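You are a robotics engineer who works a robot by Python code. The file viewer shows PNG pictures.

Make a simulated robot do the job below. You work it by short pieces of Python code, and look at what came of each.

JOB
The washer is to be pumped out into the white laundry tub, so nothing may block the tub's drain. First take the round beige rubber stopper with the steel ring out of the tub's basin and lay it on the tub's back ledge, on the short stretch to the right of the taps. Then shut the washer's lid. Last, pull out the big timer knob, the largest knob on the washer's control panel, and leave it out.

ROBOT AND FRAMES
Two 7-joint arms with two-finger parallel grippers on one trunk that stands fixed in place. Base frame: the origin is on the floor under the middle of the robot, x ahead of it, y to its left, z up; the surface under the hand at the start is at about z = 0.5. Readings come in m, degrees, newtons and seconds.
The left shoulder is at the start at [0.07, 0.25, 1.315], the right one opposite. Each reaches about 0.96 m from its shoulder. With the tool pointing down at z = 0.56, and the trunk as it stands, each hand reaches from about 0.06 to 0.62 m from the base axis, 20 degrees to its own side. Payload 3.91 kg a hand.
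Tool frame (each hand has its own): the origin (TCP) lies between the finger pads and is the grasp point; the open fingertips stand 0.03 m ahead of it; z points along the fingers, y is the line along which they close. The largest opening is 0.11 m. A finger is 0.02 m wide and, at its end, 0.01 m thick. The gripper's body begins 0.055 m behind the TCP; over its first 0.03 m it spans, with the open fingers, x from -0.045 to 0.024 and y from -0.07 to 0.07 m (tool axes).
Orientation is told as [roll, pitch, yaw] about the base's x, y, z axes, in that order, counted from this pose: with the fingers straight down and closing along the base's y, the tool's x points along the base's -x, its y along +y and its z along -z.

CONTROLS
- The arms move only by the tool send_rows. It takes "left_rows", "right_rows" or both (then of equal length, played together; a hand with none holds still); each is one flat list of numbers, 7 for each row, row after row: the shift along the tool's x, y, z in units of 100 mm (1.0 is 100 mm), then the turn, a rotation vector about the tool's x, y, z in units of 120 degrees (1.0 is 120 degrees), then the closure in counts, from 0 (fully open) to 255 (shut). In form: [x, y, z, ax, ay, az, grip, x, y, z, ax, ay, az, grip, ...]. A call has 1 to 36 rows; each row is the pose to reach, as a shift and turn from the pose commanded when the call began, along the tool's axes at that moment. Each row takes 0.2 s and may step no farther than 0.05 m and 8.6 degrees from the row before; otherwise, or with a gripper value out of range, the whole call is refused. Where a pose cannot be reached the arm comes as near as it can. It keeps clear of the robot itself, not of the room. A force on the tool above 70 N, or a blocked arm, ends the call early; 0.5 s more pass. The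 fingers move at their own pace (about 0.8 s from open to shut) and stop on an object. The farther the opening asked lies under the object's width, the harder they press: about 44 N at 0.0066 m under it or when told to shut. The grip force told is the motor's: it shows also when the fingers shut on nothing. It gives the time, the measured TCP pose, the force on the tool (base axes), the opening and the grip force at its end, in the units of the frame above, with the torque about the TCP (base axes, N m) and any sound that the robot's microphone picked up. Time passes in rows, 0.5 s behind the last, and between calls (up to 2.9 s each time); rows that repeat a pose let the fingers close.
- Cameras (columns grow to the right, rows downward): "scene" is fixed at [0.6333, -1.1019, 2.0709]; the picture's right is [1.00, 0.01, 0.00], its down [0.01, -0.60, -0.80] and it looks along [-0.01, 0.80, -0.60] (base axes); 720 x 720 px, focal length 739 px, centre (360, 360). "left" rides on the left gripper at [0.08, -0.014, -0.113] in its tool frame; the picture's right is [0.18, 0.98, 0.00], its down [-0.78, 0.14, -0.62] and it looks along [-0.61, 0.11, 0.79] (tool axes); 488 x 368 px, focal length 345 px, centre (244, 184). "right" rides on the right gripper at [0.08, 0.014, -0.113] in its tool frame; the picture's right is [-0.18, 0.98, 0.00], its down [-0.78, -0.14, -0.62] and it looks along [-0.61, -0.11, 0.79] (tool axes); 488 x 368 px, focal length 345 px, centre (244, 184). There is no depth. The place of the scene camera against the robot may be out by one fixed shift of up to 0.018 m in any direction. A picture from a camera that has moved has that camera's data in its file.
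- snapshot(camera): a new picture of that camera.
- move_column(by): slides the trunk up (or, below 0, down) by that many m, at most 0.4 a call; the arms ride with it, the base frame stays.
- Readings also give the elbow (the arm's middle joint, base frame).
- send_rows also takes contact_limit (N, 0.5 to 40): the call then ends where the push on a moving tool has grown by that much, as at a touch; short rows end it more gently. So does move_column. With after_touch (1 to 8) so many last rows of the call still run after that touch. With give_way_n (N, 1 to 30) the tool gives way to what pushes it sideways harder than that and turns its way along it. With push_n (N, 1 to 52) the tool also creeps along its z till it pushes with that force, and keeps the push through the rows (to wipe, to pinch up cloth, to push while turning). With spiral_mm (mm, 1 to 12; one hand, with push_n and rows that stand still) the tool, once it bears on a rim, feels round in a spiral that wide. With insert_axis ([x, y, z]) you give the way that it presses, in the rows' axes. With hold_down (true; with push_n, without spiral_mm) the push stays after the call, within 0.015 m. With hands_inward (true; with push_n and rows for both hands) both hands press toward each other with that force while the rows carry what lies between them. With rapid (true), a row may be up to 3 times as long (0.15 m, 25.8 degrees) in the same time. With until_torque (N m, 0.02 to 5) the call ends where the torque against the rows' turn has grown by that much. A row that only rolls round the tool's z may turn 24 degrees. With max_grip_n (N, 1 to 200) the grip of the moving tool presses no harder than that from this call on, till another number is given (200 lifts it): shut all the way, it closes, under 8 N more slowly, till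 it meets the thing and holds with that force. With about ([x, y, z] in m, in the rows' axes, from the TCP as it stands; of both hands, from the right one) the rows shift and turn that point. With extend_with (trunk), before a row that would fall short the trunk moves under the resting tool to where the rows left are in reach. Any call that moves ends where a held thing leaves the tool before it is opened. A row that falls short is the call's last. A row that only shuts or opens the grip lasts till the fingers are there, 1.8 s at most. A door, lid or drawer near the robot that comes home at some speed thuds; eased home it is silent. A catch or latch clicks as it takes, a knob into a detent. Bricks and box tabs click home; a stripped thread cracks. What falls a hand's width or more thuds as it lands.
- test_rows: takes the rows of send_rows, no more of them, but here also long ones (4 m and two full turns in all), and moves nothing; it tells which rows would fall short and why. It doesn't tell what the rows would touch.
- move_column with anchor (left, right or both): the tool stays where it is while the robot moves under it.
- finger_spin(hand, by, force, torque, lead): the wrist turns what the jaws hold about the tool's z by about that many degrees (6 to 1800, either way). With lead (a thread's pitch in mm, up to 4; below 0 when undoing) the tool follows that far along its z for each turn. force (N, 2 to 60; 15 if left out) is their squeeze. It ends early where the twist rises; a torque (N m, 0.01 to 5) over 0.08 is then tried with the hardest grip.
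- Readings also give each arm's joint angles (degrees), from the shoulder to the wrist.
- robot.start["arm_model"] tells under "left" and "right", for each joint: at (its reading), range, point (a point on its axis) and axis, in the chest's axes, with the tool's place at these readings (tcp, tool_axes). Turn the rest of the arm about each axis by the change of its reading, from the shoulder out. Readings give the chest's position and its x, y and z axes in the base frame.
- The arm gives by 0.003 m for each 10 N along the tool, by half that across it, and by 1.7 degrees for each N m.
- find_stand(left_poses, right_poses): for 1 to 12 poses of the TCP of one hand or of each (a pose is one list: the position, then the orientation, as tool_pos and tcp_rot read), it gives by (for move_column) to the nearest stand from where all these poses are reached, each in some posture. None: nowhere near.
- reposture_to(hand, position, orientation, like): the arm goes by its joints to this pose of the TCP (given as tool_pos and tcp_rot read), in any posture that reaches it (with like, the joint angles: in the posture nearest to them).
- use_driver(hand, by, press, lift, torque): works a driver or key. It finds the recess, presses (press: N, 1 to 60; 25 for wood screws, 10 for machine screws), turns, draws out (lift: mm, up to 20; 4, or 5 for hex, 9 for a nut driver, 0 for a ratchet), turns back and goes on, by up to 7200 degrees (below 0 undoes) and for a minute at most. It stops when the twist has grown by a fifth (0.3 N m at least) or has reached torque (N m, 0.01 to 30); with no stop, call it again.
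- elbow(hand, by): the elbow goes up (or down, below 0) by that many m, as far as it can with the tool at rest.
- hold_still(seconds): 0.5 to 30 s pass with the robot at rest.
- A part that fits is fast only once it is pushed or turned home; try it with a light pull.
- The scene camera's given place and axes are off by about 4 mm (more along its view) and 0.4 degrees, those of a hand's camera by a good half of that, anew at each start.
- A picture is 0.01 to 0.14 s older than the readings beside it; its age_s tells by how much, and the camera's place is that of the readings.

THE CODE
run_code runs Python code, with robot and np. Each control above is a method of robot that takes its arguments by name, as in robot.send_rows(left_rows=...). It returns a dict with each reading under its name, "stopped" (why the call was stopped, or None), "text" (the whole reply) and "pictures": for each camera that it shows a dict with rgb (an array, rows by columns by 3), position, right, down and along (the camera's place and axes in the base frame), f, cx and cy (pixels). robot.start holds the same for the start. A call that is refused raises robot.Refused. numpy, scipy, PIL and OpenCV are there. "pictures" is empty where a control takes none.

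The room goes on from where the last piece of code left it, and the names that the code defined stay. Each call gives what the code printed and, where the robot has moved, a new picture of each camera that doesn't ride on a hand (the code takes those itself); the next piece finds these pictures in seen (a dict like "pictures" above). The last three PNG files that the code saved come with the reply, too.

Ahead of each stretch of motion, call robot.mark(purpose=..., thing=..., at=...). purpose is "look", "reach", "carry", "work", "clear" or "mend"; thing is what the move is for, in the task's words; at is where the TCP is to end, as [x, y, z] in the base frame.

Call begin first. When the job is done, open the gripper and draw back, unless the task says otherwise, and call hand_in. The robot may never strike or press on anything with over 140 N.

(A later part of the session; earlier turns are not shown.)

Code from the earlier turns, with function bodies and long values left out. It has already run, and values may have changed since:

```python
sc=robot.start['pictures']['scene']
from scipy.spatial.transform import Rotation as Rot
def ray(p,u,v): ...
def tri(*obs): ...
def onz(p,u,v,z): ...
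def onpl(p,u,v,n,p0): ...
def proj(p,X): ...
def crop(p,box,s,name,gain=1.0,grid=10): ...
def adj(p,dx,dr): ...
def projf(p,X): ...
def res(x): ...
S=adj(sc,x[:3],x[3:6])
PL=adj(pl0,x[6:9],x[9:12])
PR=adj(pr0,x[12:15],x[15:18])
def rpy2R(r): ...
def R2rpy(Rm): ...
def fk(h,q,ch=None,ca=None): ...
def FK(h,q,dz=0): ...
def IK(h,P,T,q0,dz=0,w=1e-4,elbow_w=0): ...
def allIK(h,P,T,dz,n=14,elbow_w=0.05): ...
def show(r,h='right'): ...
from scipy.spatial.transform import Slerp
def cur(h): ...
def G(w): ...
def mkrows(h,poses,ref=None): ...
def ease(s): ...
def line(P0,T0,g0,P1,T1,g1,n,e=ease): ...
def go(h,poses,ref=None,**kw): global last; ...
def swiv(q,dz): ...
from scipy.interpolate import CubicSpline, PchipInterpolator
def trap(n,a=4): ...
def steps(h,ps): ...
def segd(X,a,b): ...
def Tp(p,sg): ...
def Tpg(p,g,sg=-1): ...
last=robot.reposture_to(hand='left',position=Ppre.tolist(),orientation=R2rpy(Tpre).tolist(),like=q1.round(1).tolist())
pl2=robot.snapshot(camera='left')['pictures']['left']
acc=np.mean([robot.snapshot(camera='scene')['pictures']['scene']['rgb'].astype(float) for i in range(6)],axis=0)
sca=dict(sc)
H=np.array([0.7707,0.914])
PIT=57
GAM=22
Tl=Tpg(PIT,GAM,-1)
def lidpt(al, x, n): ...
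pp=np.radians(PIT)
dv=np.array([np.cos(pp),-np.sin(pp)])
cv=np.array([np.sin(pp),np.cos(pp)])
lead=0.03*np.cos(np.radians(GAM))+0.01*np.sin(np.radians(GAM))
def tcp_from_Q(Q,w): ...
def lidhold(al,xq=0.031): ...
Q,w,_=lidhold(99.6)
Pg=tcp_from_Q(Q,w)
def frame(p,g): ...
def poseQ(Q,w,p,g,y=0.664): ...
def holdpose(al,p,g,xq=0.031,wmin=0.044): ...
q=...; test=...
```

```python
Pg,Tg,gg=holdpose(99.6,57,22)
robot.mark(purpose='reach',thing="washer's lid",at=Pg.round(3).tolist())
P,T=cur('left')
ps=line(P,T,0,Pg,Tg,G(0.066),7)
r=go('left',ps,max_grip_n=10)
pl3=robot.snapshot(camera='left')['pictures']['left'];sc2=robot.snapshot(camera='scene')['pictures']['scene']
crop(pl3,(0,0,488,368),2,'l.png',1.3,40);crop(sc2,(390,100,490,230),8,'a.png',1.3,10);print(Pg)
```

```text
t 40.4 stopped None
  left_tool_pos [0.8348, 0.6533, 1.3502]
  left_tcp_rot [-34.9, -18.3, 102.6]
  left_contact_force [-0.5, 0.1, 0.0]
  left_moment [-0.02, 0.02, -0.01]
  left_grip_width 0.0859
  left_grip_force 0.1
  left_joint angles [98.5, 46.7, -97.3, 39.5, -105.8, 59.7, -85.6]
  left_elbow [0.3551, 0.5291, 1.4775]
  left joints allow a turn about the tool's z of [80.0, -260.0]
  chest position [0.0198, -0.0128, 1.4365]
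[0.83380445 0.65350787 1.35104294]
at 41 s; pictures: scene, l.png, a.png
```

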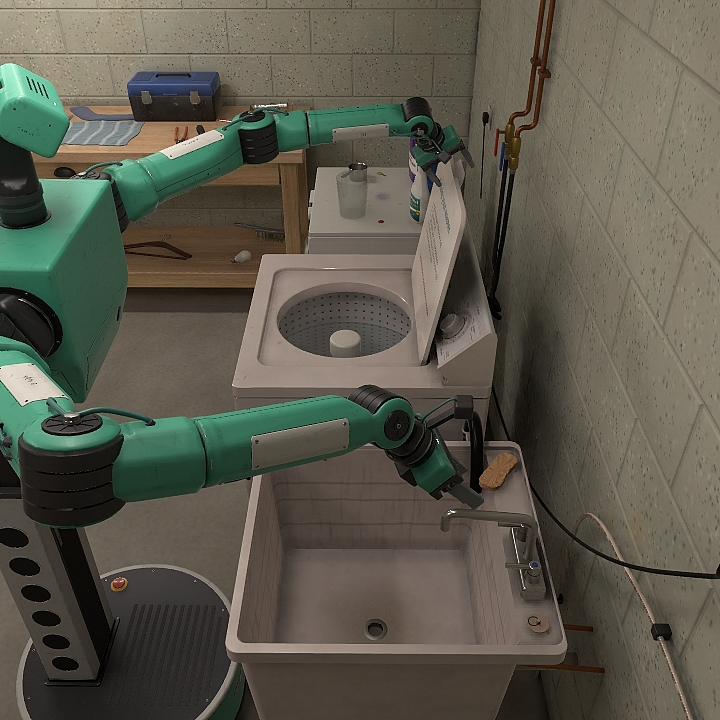

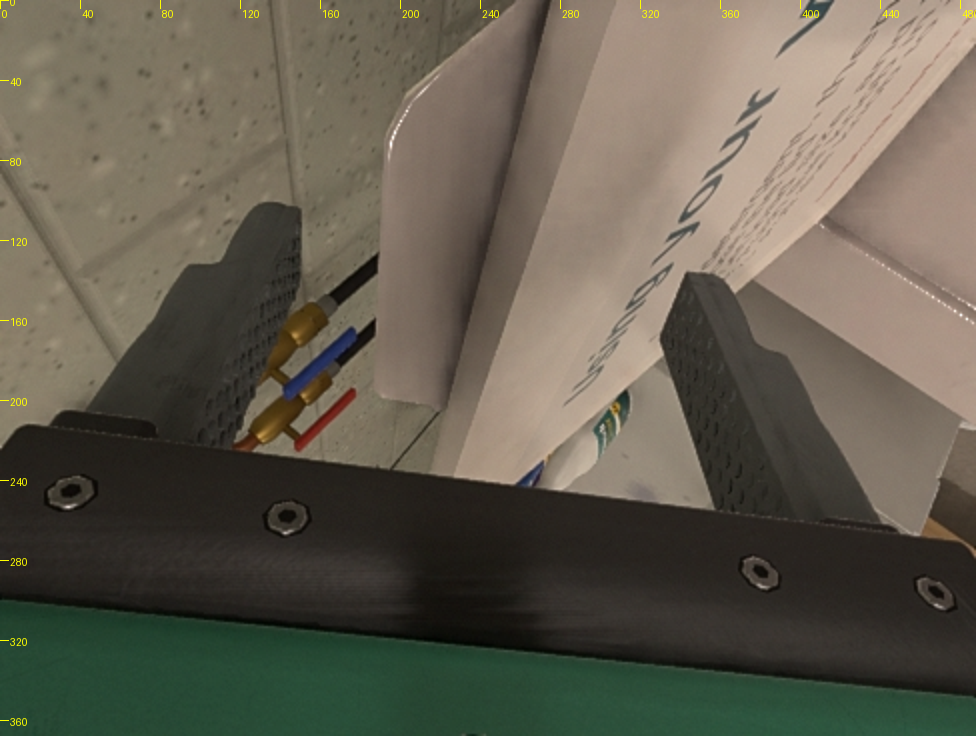

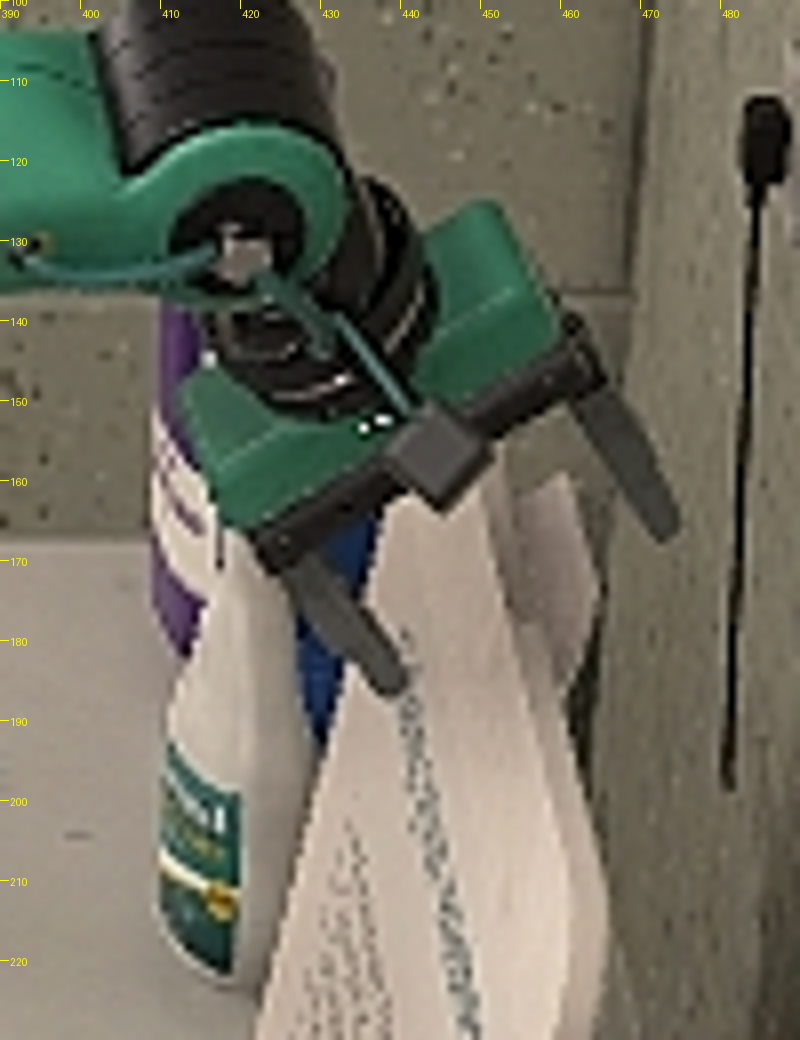

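```python
print('lip far',tri((pl2,221.5,107),(pl3,188.5,193)),'near',tri((pl2,236.5,9),(pl3,193,72)))
def line_y(obs):
    A=[];b=[]
    for p,u,v in obs:
        o,d=ray(p,u,v);n=np.array([d[2],-d[0]]);n/=np.linalg.norm(n);A.append(n);b.append(n@o[[0,2]])
    x=np.linalg.lstsq(np.array(A),np.array(b),rcond=None)[0];return x.round(4),(np.array(A)@x-b).round(4)
print('A',line_y([(pl2,278,35),(pl2,254,120),(pl3,294,40),(pl3,240,200)]))
print('top',line_y([(pl2,268,30),(pl2,245,115),(pl3,263,40),(pl3,225,195)]))
print('B',line_y([(pl2,232,37),(pl2,223,90),(pl3,191.5,90),(pl3,188,180)]))
def pg(al): return np.interp(al,[0,80],[52,57]),np.interp(al,[10,85],[0,22])
P,T=cur('left')
als=99.6-(99.6-14)*trap(32,6)
ps=[(P,T,G(0.054))]+[holdpose(al,*pg(al),wmin=0.046) for al in als]
print(steps('left',ps))
print(robot.test_rows(left_rows=mkrows('left',ps+[holdpose(7,*pg(7)),poseQ(np.array([0.34,0.923]),0.046,52,0),poseQ(np.array([0.31,0.923]),0.046,52,0)]))['text'])
```

```text
lip far (array([0.8634, 0.7117, 1.3504]), [0.0005, 0.0005]) near (array([0.8627, 0.6201, 1.3524]), [0.0009, 0.0009])
A (array([0.8421, 1.3269]), array([ 0.0002, -0.0002,  0.0004, -0.0004]))
top (array([0.8584, 1.3157]), array([-0.0007,  0.0006,  0.0005, -0.0005]))
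B (array([0.8329, 1.3909]), array([-0.0002,  0.0002,  0.0001, -0.0002]))
(np.float64(0.0244), np.float64(0.97))
every row is in reach
at 41 s; pictures: scene
```

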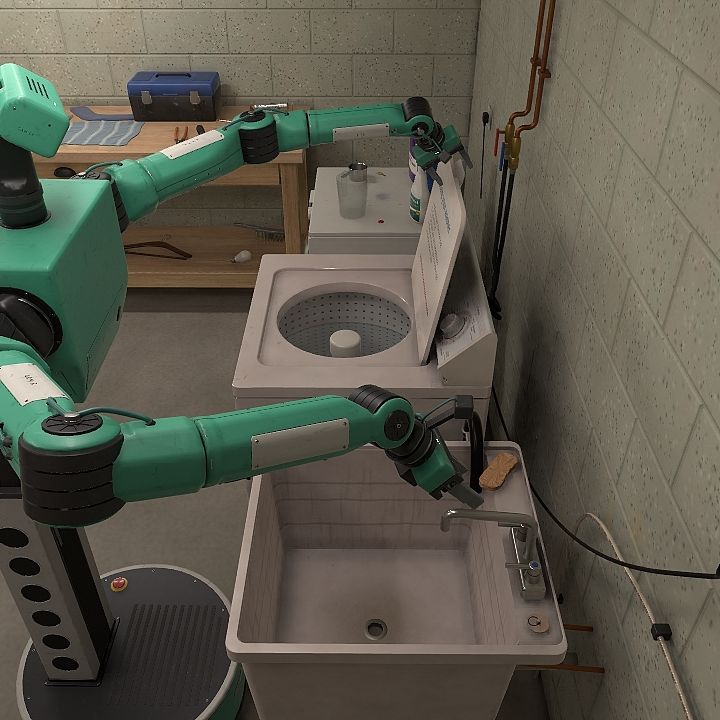

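```python
robot.mark(purpose='work',thing="washer's lid",at=poseQ(np.array([0.322,0.923]),0.046,52,0)[0].round(3).tolist())
r=go('left',ps);print(ps[-1][0]);print(r['text'][-200:])
pl4=robot.snapshot(camera='left')['pictures']['left'];sc3=robot.snapshot(camera='scene')['pictures']['scene']
crop(pl4,(0,0,488,368),2,'l.png',1.3,40);crop(sc3,(200,220,320,390),6,'a.png',1.3,10);crop(sc3,(400,210,510,390),6,'b.png',1.3,10)
```

```text
t 49.0 stopped None
  left_tool_pos [0.3635, 0.6632, 1.0214]
  left_tcp_rot [-37.1, -1.8, 91.3]
  left_contact_force [-5.4, -2.4, -8.2]
  left_moment [0.04, -0.21, -0.01]
  left_grip_width 0.0459
  left_grip_force 4.1
  left_joint angles [88.6, 106.3, -133.3, 100.8, -105.4, 8.4, -85.6]
  left_elbow [-0.0288, 0.6386, 1.4275]
  left joints allow a turn about the tool's z of [150.0, -290.0]
  chest position [0.0175, -0.011, 1.4385]
[0.36905035 0.66059046 1.02280259]
ol's z of: [150.0, -290.0]
trunk travel left (down, up): [-0.871, 0.069]
chest position: [0.0175, -0.011, 1.4385]
chest axes: [[0.9999, 0.0001, -0.0117], [0.0, 1.0, 0.0083], [0.0117, -0.0083, 0.9999]]
at 49 s; pictures: scene, l.png, a.png, b.png
```

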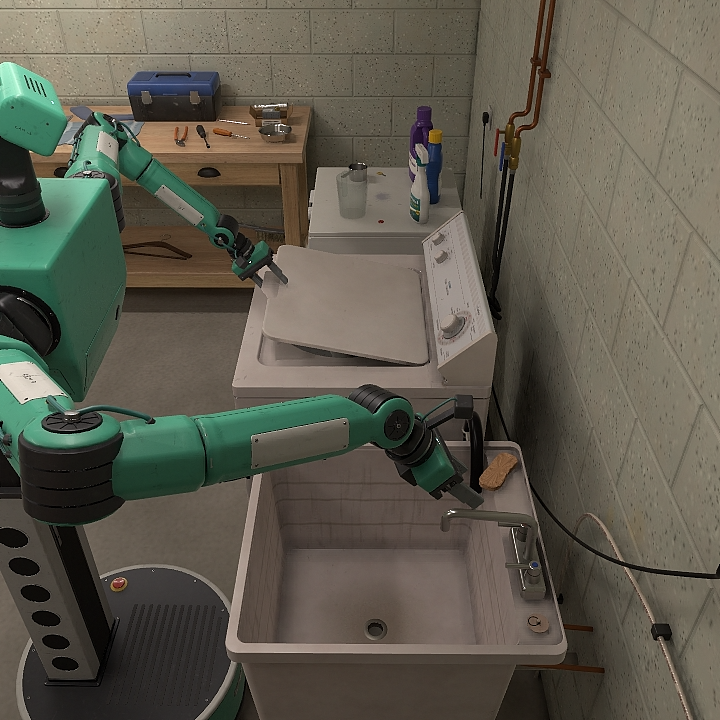

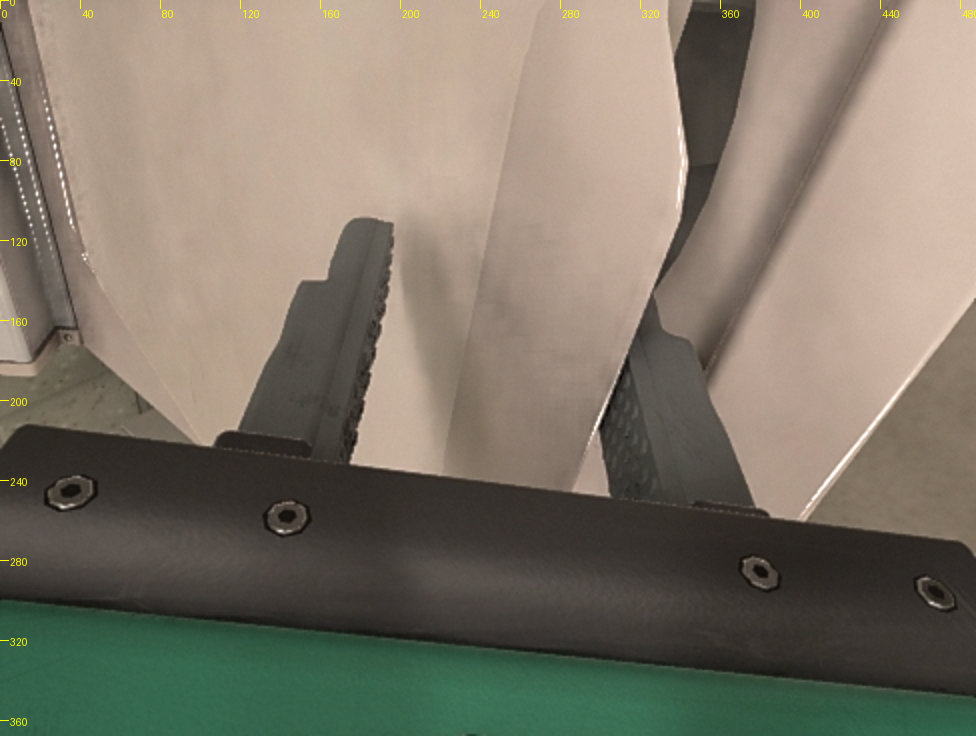

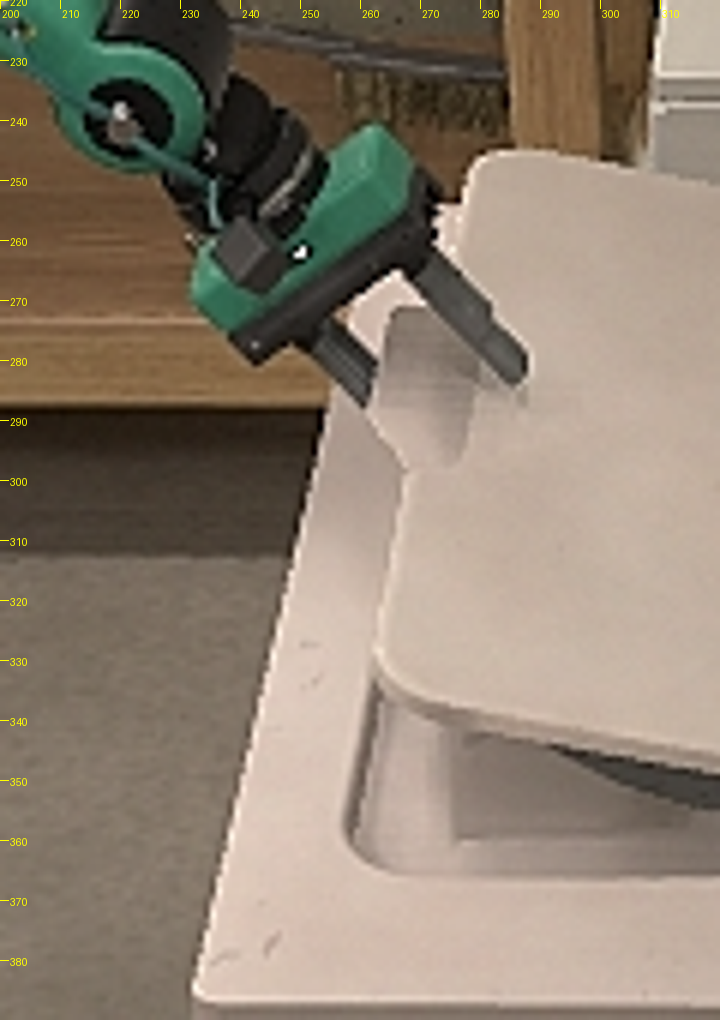

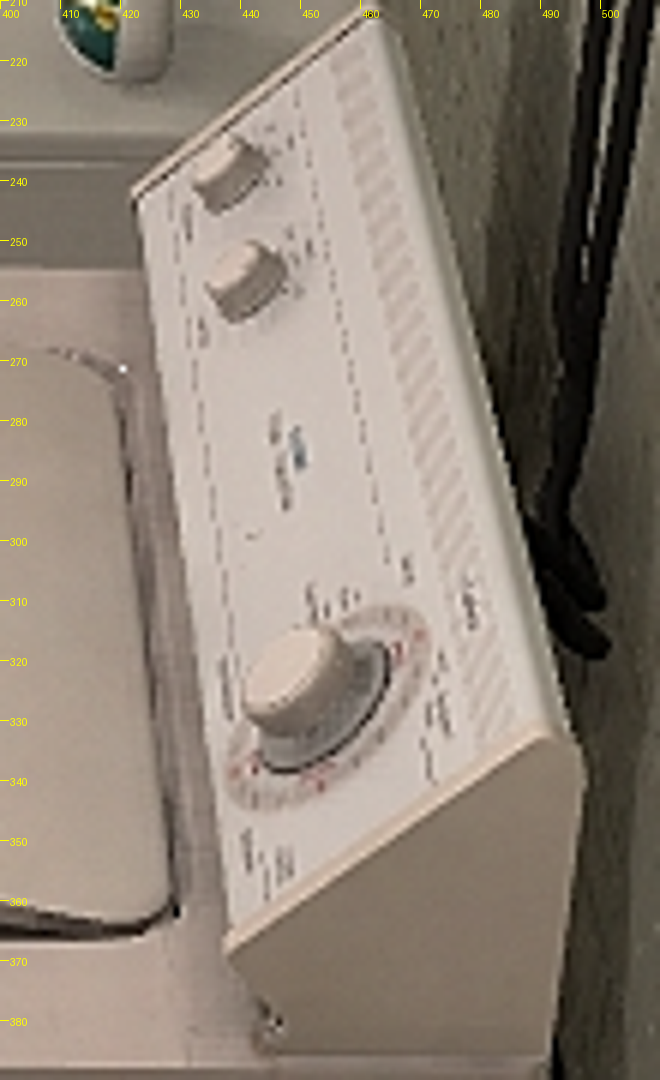

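```python
P,T=cur('left')
Qn=(P+0.03*T[:,2]+0.023*T[:,1])[[0,2]];print(Qn)
Qs=[(Qn[0]-0.001,Qn[1]-0.004),(0.3615,0.970),(0.359,0.959),(0.3565,0.948),(0.354,0.939),(0.352,0.932),(0.350,0.927),(0.347,0.9245),(0.343,0.924),(0.339,0.924),(0.335,0.924),(0.331,0.924),(0.3275,0.924),(0.324,0.924),(0.320,0.924),(0.315,0.924),(0.308,0.925),(0.302,0.928)]
ps=[poseQ(np.array(Q),0.046,np.interp(i,[0,5],[52.8,52]),np.interp(i,[0,5],[1,0]),y=0.666) for i,Q in enumerate(Qs)]
print(steps('left',ps),robot.test_rows(left_rows=mkrows('left',ps))['text'])
r=go('left',ps);print(ps[-1][0]);print(r['text'])
pl5=robot.snapshot(camera='left')['pictures']['left'];sc4=robot.snapshot(camera='scene')['pictures']['scene']
crop(pl5,(0,0,488,368),2,'l.png',1.3,40);crop(sc4,(190,230,510,400),4,'a.png',1.3,20)
```

```text
[0.36322493 0.98361735]
(np.float64(0.0113), np.float64(1.23)) every row is in reach
t 53.7 stopped None
  left_tool_pos [0.3059, 0.6629, 0.9674]
  left_tcp_rot [-38.2, 0.4, 89.7]
  left_contact_force [0.3, -0.2, -0.2]
  left_moment [-0.03, 0.0, 0.03]
  left_grip_width 0.0448
  left_grip_force 0.0
  left_joint angles [58.4, 98.7, -124.4, 96.1, -102.5, -14.8, -82.0]
  left_elbow [0.0293, 0.6465, 1.4483]
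  left joints allow a turn about the tool's z of [140.0, -260.0]
  chest position [0.0187, -0.0125, 1.4367]
  heard thud
[0.3016544  0.663      0.96580054]
clock: 53.7
left_tool_pos: [0.3059, 0.6629, 0.9674]
left_tcp_rot: [-38.2, 0.4, 89.7]
left_contact_force: [0.3, -0.2, -0.2]
left_moment: [-0.03, 0.0, 0.03]
left_grip_width: 0.0448
left_grip_force: 0.0
left_joint angles: [58.4, 98.7, -124.4, 96.1, -102.5, -14.8, -82.0]
left_elbow: [0.0293, 0.6465, 1.4483]
right_tool_pos: [0.7584, -0.3598, 1.2982]
right_tcp_rot: [-0.4, 40.0, -165.2]
right_contact_force: [0.4, 0.0, -1.1]
right_moment: [-0.03, -0.01, 0.05]
right_grip_width: 0.0533
right_grip_force: 0.0
right_joint angles: [115.6, 52.2, -124.8, 91.2, -93.1, 38.5, 27.9]
right_elbow: [0.3095, -0.5582, 1.5367]
left joints allow a turn about the tool's z of: [140.0, -260.0]
trunk travel left (down, up): [-0.871, 0.069]
chest position: [0.0187, -0.0125, 1.4367]
chest axes: [[0.9999, 0.0001, -0.012], [0.0, 1.0, 0.0088], [0.012, -0.0088, 0.9999]]
heard: thud
at 54 s; pictures: scene, l.png, a.png
```

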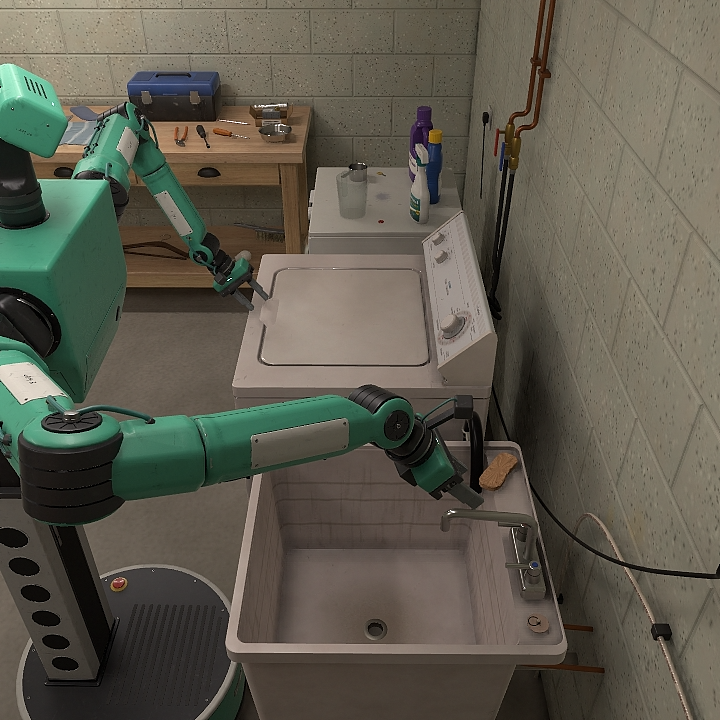

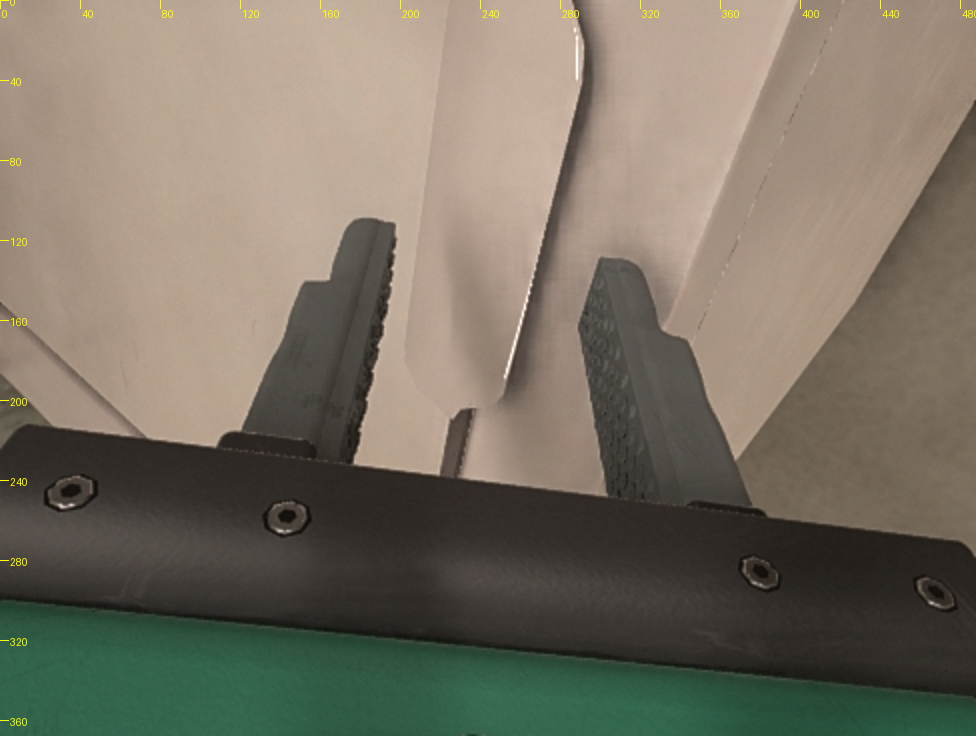

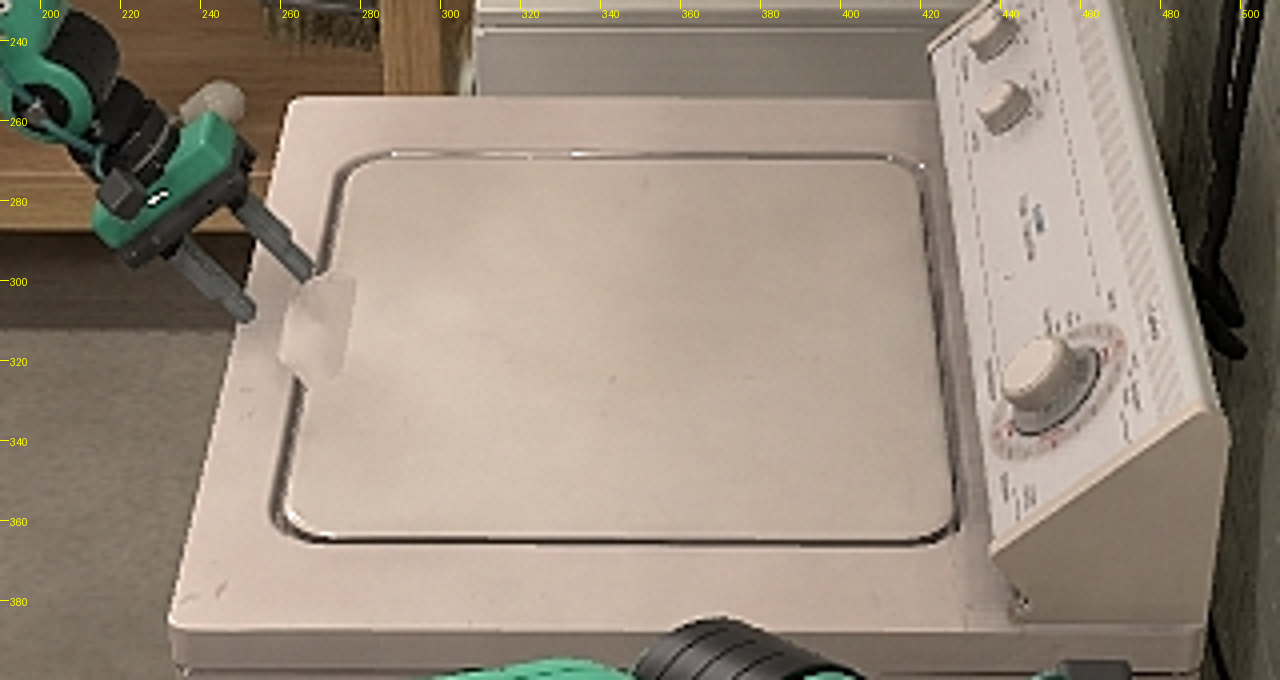

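```python
print('lip now',tri((pl5,251,198),(S,262.5,305)),tri((pl5,291,32),(S,259,320)))
print('panel far',[onpl(S,*uv,[0,1,0],[0,1.0,0]) for uv in[(421.5,242),(462,210)]])
print('panel low near',tri((S,437.5,369.5),(PR,423,84),(PL,203.5,191)))
nk=np.array([-0.687,0,0.726]);nk/=np.linalg.norm(nk);p0=np.array([0.7986,0.335,0.9645])-nk*0.003
Dc=onpl(S,454.5,327.5,nk,p0);print('dial',Dc,onpl(PR,486,106,nk,p0))
for h in(0.02,0.025,0.03,0.035):print(h,proj(S,Dc+nk*h))
crop(sc4,(430,300,480,350),18,'a.png',1.3,5)
Tk=Tp(46.6,-1)
Kt=Dc+nk*0.03
P,T=cur('left');Ppk=Kt+nk*0.075
cs=CubicSpline([0,0.2,0.65,1],[P,P+[0.02,-0.015,0.08],[0.56,0.54,1.15],Ppk],bc_type=((1,[-0.1,0,0.45]),(1,[0.4,-0.05,-0.3])))
sl=Slerp([0,1],Rot.from_matrix([T,Tk]))
ps=[(cs(s),sl(min(s,1)).as_matrix(),G(np.interp(s,[0.15,0.7],[0.045,0.075]))) for s in trap(20,3)]
print(steps('left',ps),robot.test_rows(left_rows=mkrows('left',ps+[(Kt+nk*0.01,Tk,50)]))['text'])
q=np.array(last['left_joint angles'])
for p,t,g in ps:
    q,e,a,pts=IK('left',p,t,q,0.12,1e-3);print(p.round(3),q.round(0),round(e,3),pts[3].round(2))
```

```text
lip now (array([0.3241, 0.712 , 0.9161]), [0.0067, 0.0067]) (array([0.3249, 0.6172, 0.9218]), [0.0026, 0.0026])
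panel far [array([0.7962, 1.    , 0.9648]), array([0.9155, 1.    , 1.0751])]
panel low near (array([0.7999, 0.3371, 0.9645]), [0.0017, 0.0002, 0.0017])
dial [0.848  0.4557 1.0071] [0.8484 0.4473 1.0075]
0.02 [449.5 322.7]
0.025 [448.2 321.5]
0.03 [447.  320.3]
0.035 [445.7 319.1]
(np.float64(0.0445), np.float64(0.3)) every row is in reach
[0.305 0.663 0.973] [  58.  100. -123.   97. -104.  -14.  -82.] 0.0 [0.04 0.63 1.46]
[0.304 0.662 0.987] [  57.  102. -121.   99. -106.  -13.  -80.] 0.0 [0.03 0.63 1.47]
[0.306 0.659 1.009] [  55.  105. -117.  102. -109.  -10.  -77.] 0.0 [0.01 0.63 1.48]
[0.315 0.654 1.031] [  54.  107. -112.  105. -111.   -8.  -75.] 0.0 [0.   0.63 1.49]
[0.329 0.646 1.052] [  53.  109. -108.  107. -111.   -4.  -74.] 0.0 [-0.    0.62  1.5 ]
[0.348 0.637 1.072] [  54.  110. -105.  110. -111.    0.  -74.] 0.0 [-0.01  0.62  1.5 ]
[0.372 0.626 1.092] [  58.  110. -103.  112. -112.    6.  -72.] 0.0 [-0.01  0.62  1.5 ]
[0.399 0.613 1.109] [  61.  109. -101.  113. -114.   11.  -68.] 0.0 [-0.01  0.62  1.49]
[0.429 0.599 1.124] [  64.  107.  -98.  114. -116.   16.  -65.] 0.0 [0.   0.63 1.48]
[0.462 0.584 1.136] [  66.  103.  -96.  114. -118.   21.  -61.] 0.0 [0.02 0.63 1.47]
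[0.498 0.568 1.145] [  68.   99.  -95.  113. -120.   25.  -57.] 0.0 [0.05 0.64 1.45]
[0.536 0.551 1.149] [  69.   94.  -93.  111. -122.   29.  -54.] 0.0 [0.08 0.64 1.44]
[0.576 0.533 1.149] [  71.   88.  -92.  107. -124.   32.  -51.] 0.0 [0.12 0.64 1.43]
[0.616 0.515 1.145] [  71.   82.  -91.  103. -125.   34.  -49.] 0.0 [0.16 0.63 1.41]
[0.655 0.497 1.137] [  71.   76.  -91.   98. -126.   35.  -48.] 0.0 [0.2  0.62 1.4 ]
[0.693 0.481 1.125] [  71.   70.  -91.   93. -126.   35.  -47.] 0.0 [0.24 0.61 1.39]
[0.728 0.468 1.111] [  71.   64.  -91.   86. -126.   34.  -48.] 0.0 [0.27 0.59 1.37]
[0.755 0.46  1.097] [  71.   59.  -91.   80. -125.   33.  -49.] 0.0 [0.3  0.57 1.36]
[0.77  0.457 1.087] [  70.   57.  -91.   77. -125.   31.  -50.] 0.0 [0.31 0.56 1.36]
[0.776 0.456 1.083] [  70.   56.  -91.   75. -124.   31.  -50.] 0.0 [0.31 0.56 1.35]
at 54 s; pictures: scene, a.png
```

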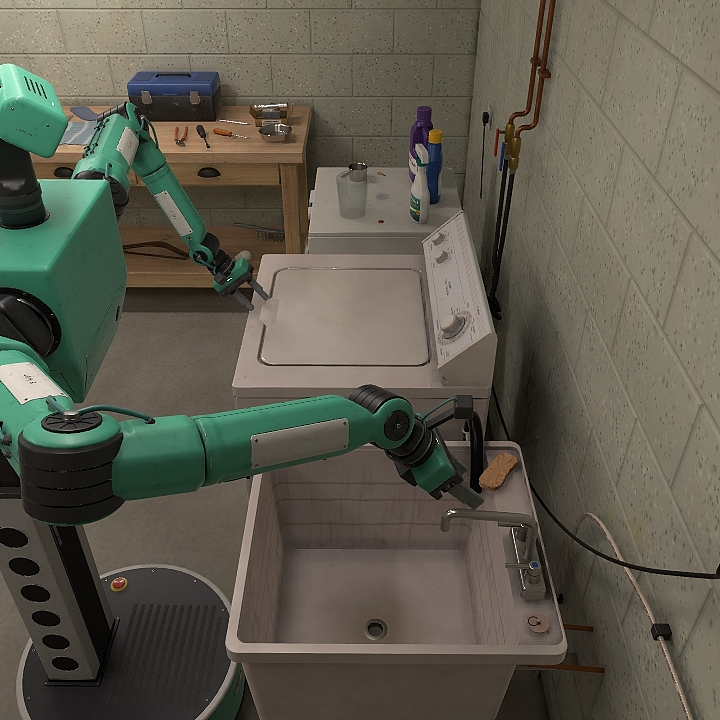

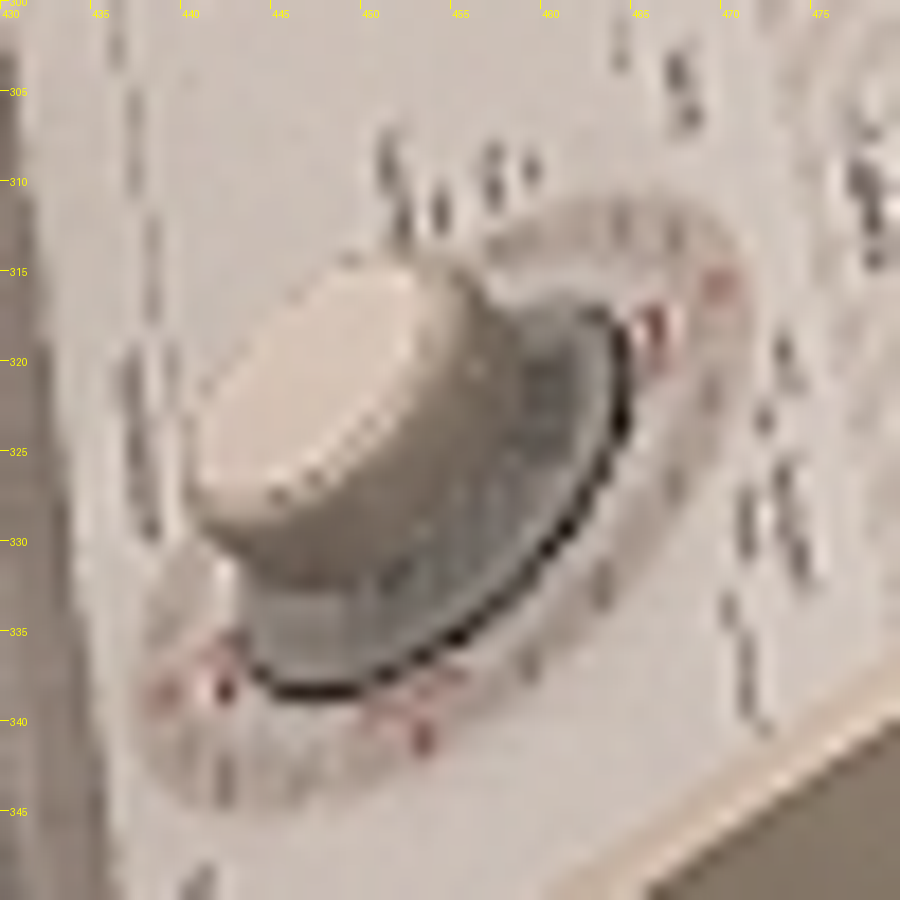

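```python
Kt=np.array([0.8275,0.451,1.029]);Ppk=Kt+nk*0.07
robot.mark(purpose='reach',thing='timer knob',at=(Kt+nk*0.012).round(3).tolist())
cs=CubicSpline([0,0.2,0.62,1],[P,P+[0.03,-0.02,0.075],[0.56,0.535,1.13],Ppk],bc_type=((1,[-0.03,0,0.42]),(1,[0.45,-0.08,-0.28])))
ps=[(cs(s),sl(min(s,1)).as_matrix(),G(np.interp(s,[0.15,0.7],[0.045,0.075]))) for s in trap(18,3)]
print(steps('left',ps));tr=robot.test_rows(left_rows=mkrows('left',ps))['text'];print(tr)
assert 'every row' in tr
r=go('left',ps,max_grip_n=35)
pl6=robot.snapshot(camera='left')['pictures']['left']
crop(pl6,(0,0,488,368),2,'l.png',1.2,40);print(proj(pl6,Kt))
```

```text
(np.float64(0.0459), np.float64(0.34))
every row is in reach
t 57.8 stopped None
  left_tool_pos [0.7812, 0.4488, 1.0798]
  left_tcp_rot [-43.1, 0.5, 89.4]
  left_contact_force [-0.2, 0.1, 0.2]
  left_moment [-0.01, 0.0, 0.01]
  left_grip_width 0.0749
  left_grip_force 0.0
  left_joint angles [83.9, 52.6, -114.6, 73.7, -121.2, 22.5, -40.7]
  left_elbow [0.3244, 0.5551, 1.3993]
  left joints allow a turn about the tool's z of [160.0, -280.0]
  chest position [0.0196, -0.0134, 1.4387]
[246.2 105.7]
at 58 s; pictures: scene, l.png
```

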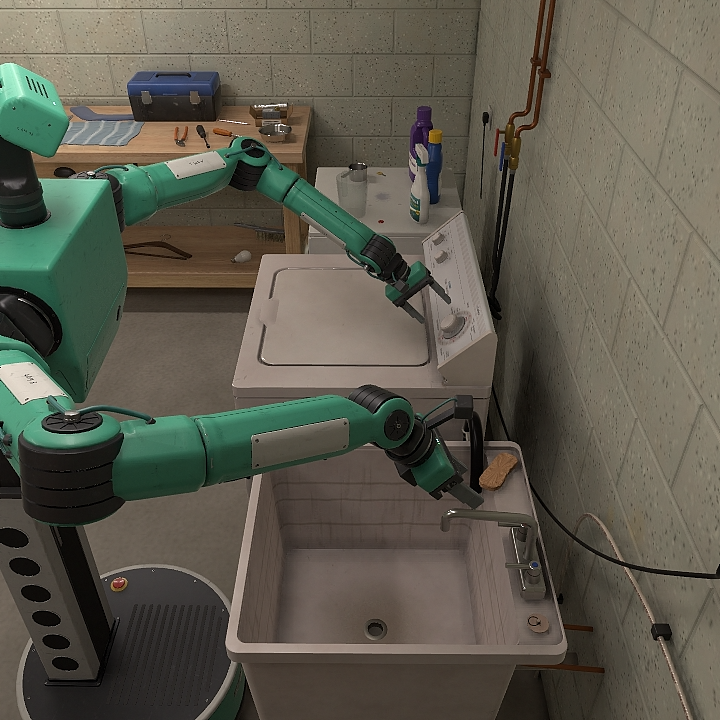

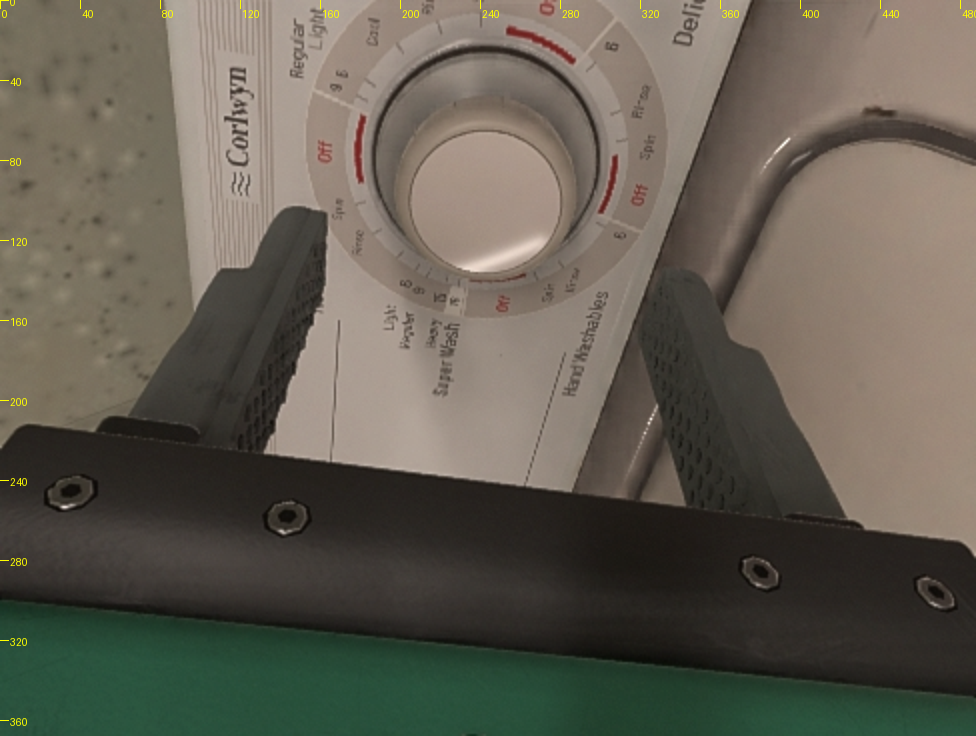

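```python
crop(pl6,(145,0,345,170),5,'l.png',1.3,20)
print('off near',tri((pl6,273,3),(S,453.5,341)),'off up',tri((pl6,162,76),(S,470,315.8)),'off low',tri((pl6,319.5,97),(S,439,338.7)))
print('top',tri((pl6,243,102.5),(S,447,320.8)))
e1=np.array([0,1,0.]);e2=np.cross(e1,nk)
def circ(p,uvs,h,base):
    X=np.array([onpl(p,*uv,nk,base+nk*h) for uv in uvs]);Y=np.c_[(X-base)@e1,(X-base)@e2]
    s=np.linalg.lstsq(np.c_[2*Y,np.ones(len(Y))],(Y**2).sum(1),rcond=None)[0];R_=np.sqrt(s[2]+s[0]**2+s[1]**2)
    return (base+e1*s[0]+e2*s[1]).round(4),round(2*R_,4)
print('ring',circ(pl6,[(153.5,80),(333,70),(240,159),(178,135),(310,130),(180,3),(305,3)],0,p0))
for h in(0.002,0.005):print('skirt',h,circ(pl6,[(186,77),(300,77),(243,22),(203,38),(285,40)],h,p0))
for h in(0.008,0.012,0.016):print('knob base',h,circ(pl6,[(197.5,92),(289,92),(243,48),(212,60),(275,60)],h,p0))
for h in(0.025,0.028,0.031):print('cap',h,circ(pl6,[(205,101),(281,101),(243,65),(243,137)],h,p0))
```

```text
off near (array([0.8414, 0.4014, 1.004 ]), [0.0008, 0.0008]) off up (array([0.8838, 0.4528, 1.0448]), [0.0001, 0.0001]) off low (array([0.8103, 0.4486, 0.9774]), [0.0005, 0.0005])
top (array([0.8267, 0.4478, 1.033 ]), [0.0003, 0.0003])
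ring (array([0.8495, 0.4502, 1.0086]), np.float64(0.1141))
skirt 0.002 (array([0.8495, 0.4491, 1.0086]), np.float64(0.0711))
skirt 0.005 (array([0.8497, 0.4479, 1.0087]), np.float64(0.07))
knob base 0.008 (array([0.8487, 0.4542, 1.0078]), np.float64(0.0567))
knob base 0.012 (array([0.849 , 0.4525, 1.008 ]), np.float64(0.0556))
knob base 0.016 (array([0.8492, 0.4509, 1.0082]), np.float64(0.0545))
cap 0.025 (array([0.8492, 0.4522, 1.0083]), np.float64(0.0441))
cap 0.028 (array([0.8494, 0.4509, 1.0085]), np.float64(0.0434))
cap 0.031 (array([0.8496, 0.4495, 1.0086]), np.float64(0.0426))
at 58 s; pictures: l.png
```

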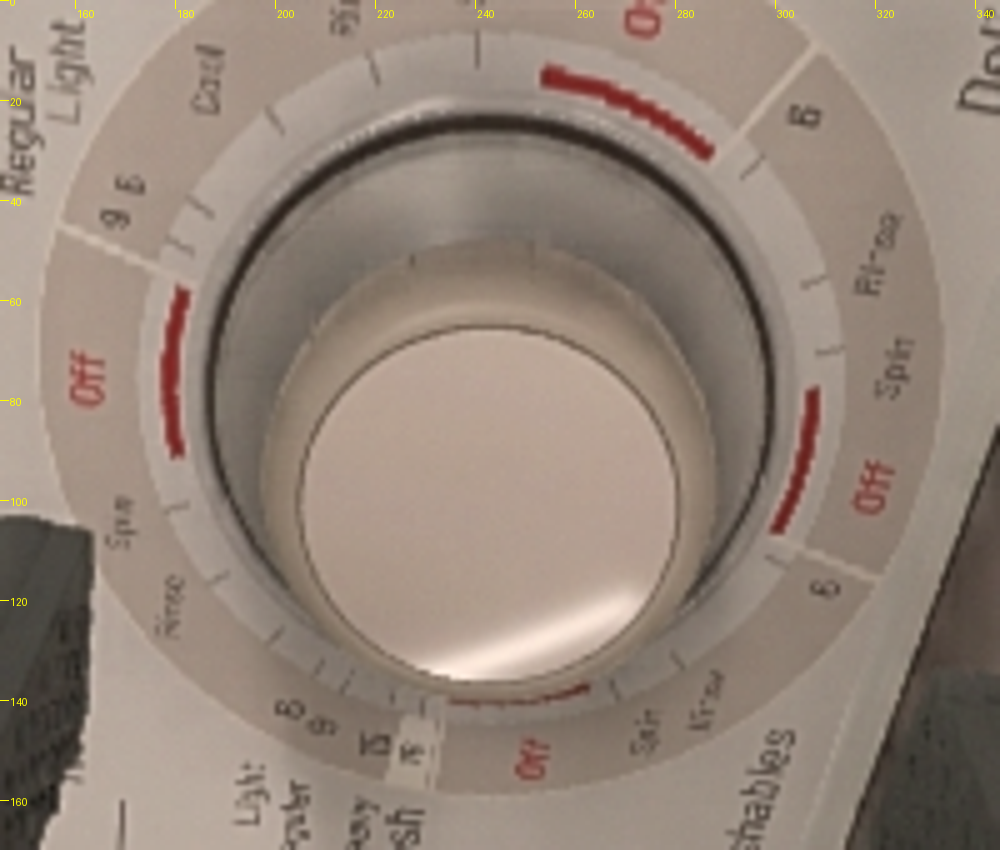

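```python
nk=np.array([-np.sin(np.radians(43)),0,np.cos(np.radians(43))]);Tk=Tp(47,-1)
Kb=np.array([0.8494,0.4495,1.0085]);Pk=Kb+nk*0.044
robot.mark(purpose='reach',thing='timer knob',at=Pk.round(3).tolist())
P,T=cur('left')
r=go('left',line(P,T,G(0.075),Pk,Tk,G(0.07),6));print(Pk)
pl7=robot.snapshot(camera='left')['pictures']['left'];sc5=robot.snapshot(camera='scene')['pictures']['scene']
crop(pl7,(0,0,488,368),2,'l.png',1.2,40);crop(sc5,(410,280,490,360),11,'a.png',1.3,10)
P,T=cur('left');print('knob top in tool',T.T@(Kb+nk*0.031-P),proj(pl7,Kb+nk*0.031))
```

```text
t 60.3 stopped None
  left_tool_pos [0.817, 0.4499, 1.0416]
  left_tcp_rot [-43.0, -0.1, 90.0]
  left_contact_force [-0.5, 0.0, 0.1]
  left_moment [0.02, -0.02, 0.01]
  left_grip_width 0.0719
  left_grip_force 0.1
  left_joint angles [79.9, 44.9, -115.4, 60.6, -111.7, 17.9, -48.4]
  left_elbow [0.3613, 0.5216, 1.3786]
  left joints allow a turn about the tool's z of [140.0, -280.0]
  chest position [0.0197, -0.0134, 1.4387]
[0.81939207 0.4495     1.04067956]
knob top in tool [ 0.0004182  -0.0011222   0.01530403] [243.1 152.2]
at 60 s; pictures: scene, l.png, a.png
```

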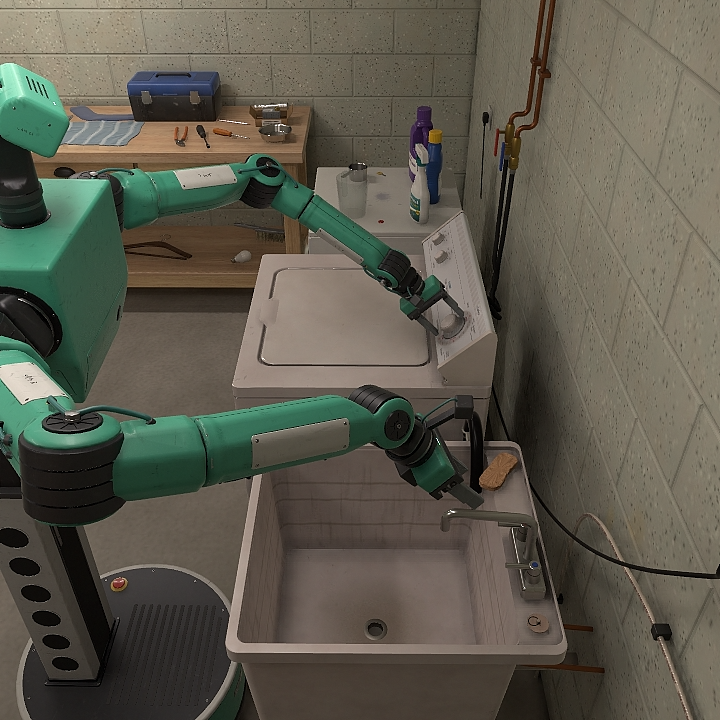

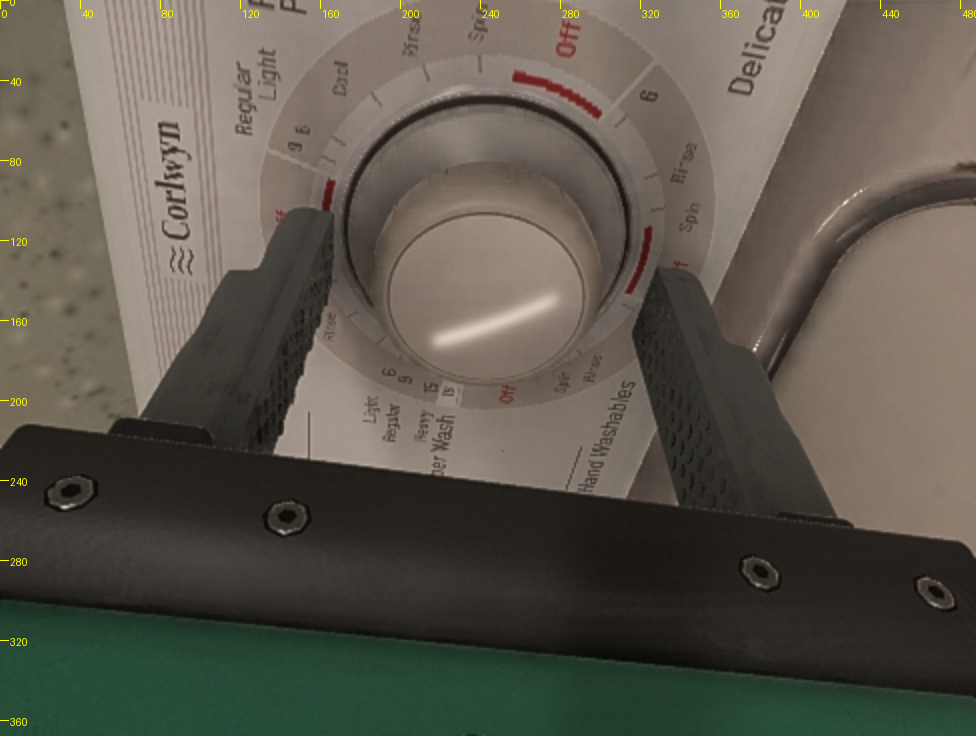

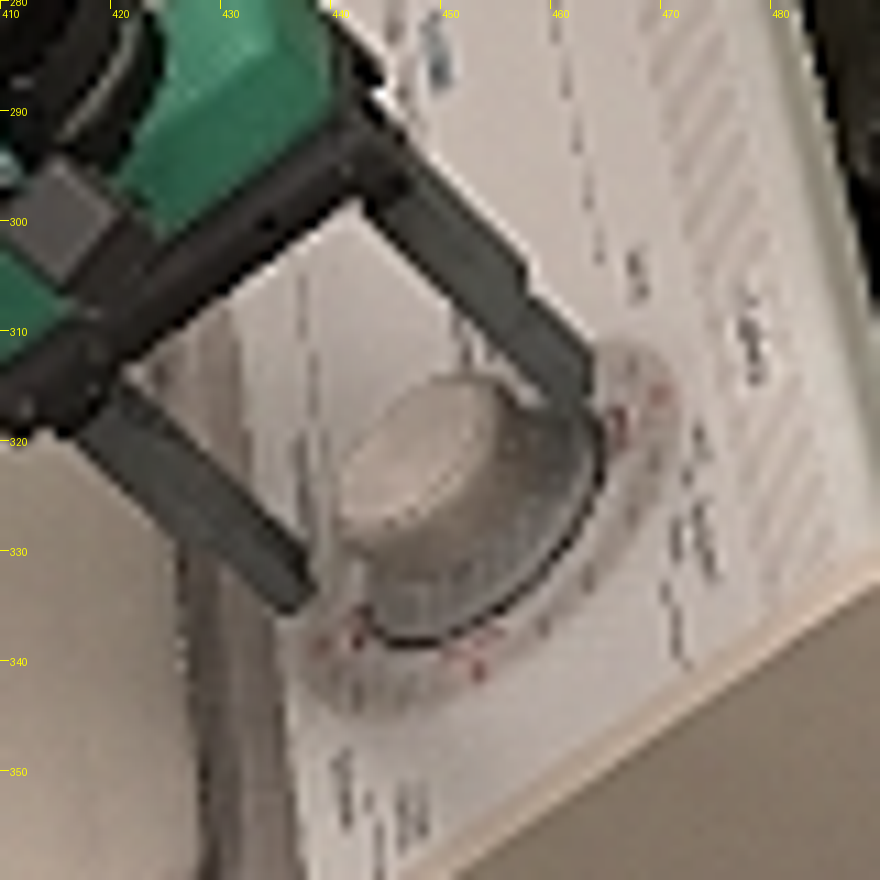

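```python
P,T=cur('left');Pk2=P+T@np.array([0.0008,-0.001,0.0015])
r=go('left',[(Pk2,T,G(0.064)),(Pk2,T,255)]);print(r['text'][-120:])
pl8=robot.snapshot(camera='left')['pictures']['left']
crop(pl8,(0,0,488,368),2,'l.png',1.2,40)
print('h',(cur('left')[0]-Kb)@nk)
```

```text
t 61.8 stopped None
  left_tool_pos [0.8197, 0.4478, 1.0408]
  left_tcp_rot [-42.7, 0.0, 90.2]
  left_contact_force [1.7, -1.3, 0.5]
  left_moment [0.0, 1.0, -0.08]
  left_grip_width 0.0514
  left_grip_force 33.8
  left_joint angles [79.8, 44.5, -115.3, 60.1, -111.5, 18.3, -48.4]
  left_elbow [0.3598, 0.519, 1.3774]
  left joints allow a turn about the tool's z of [140.0, -280.0]
  chest position [0.02, -0.0135, 1.4387]
position: [0.02, -0.0135, 1.4387]
chest axes: [[0.9999, 0.0, -0.0138], [0.0001, 1.0, 0.0092], [0.0138, -0.0092, 0.9999]]
h 0.04387807585615545
at 62 s; pictures: scene, l.png
```

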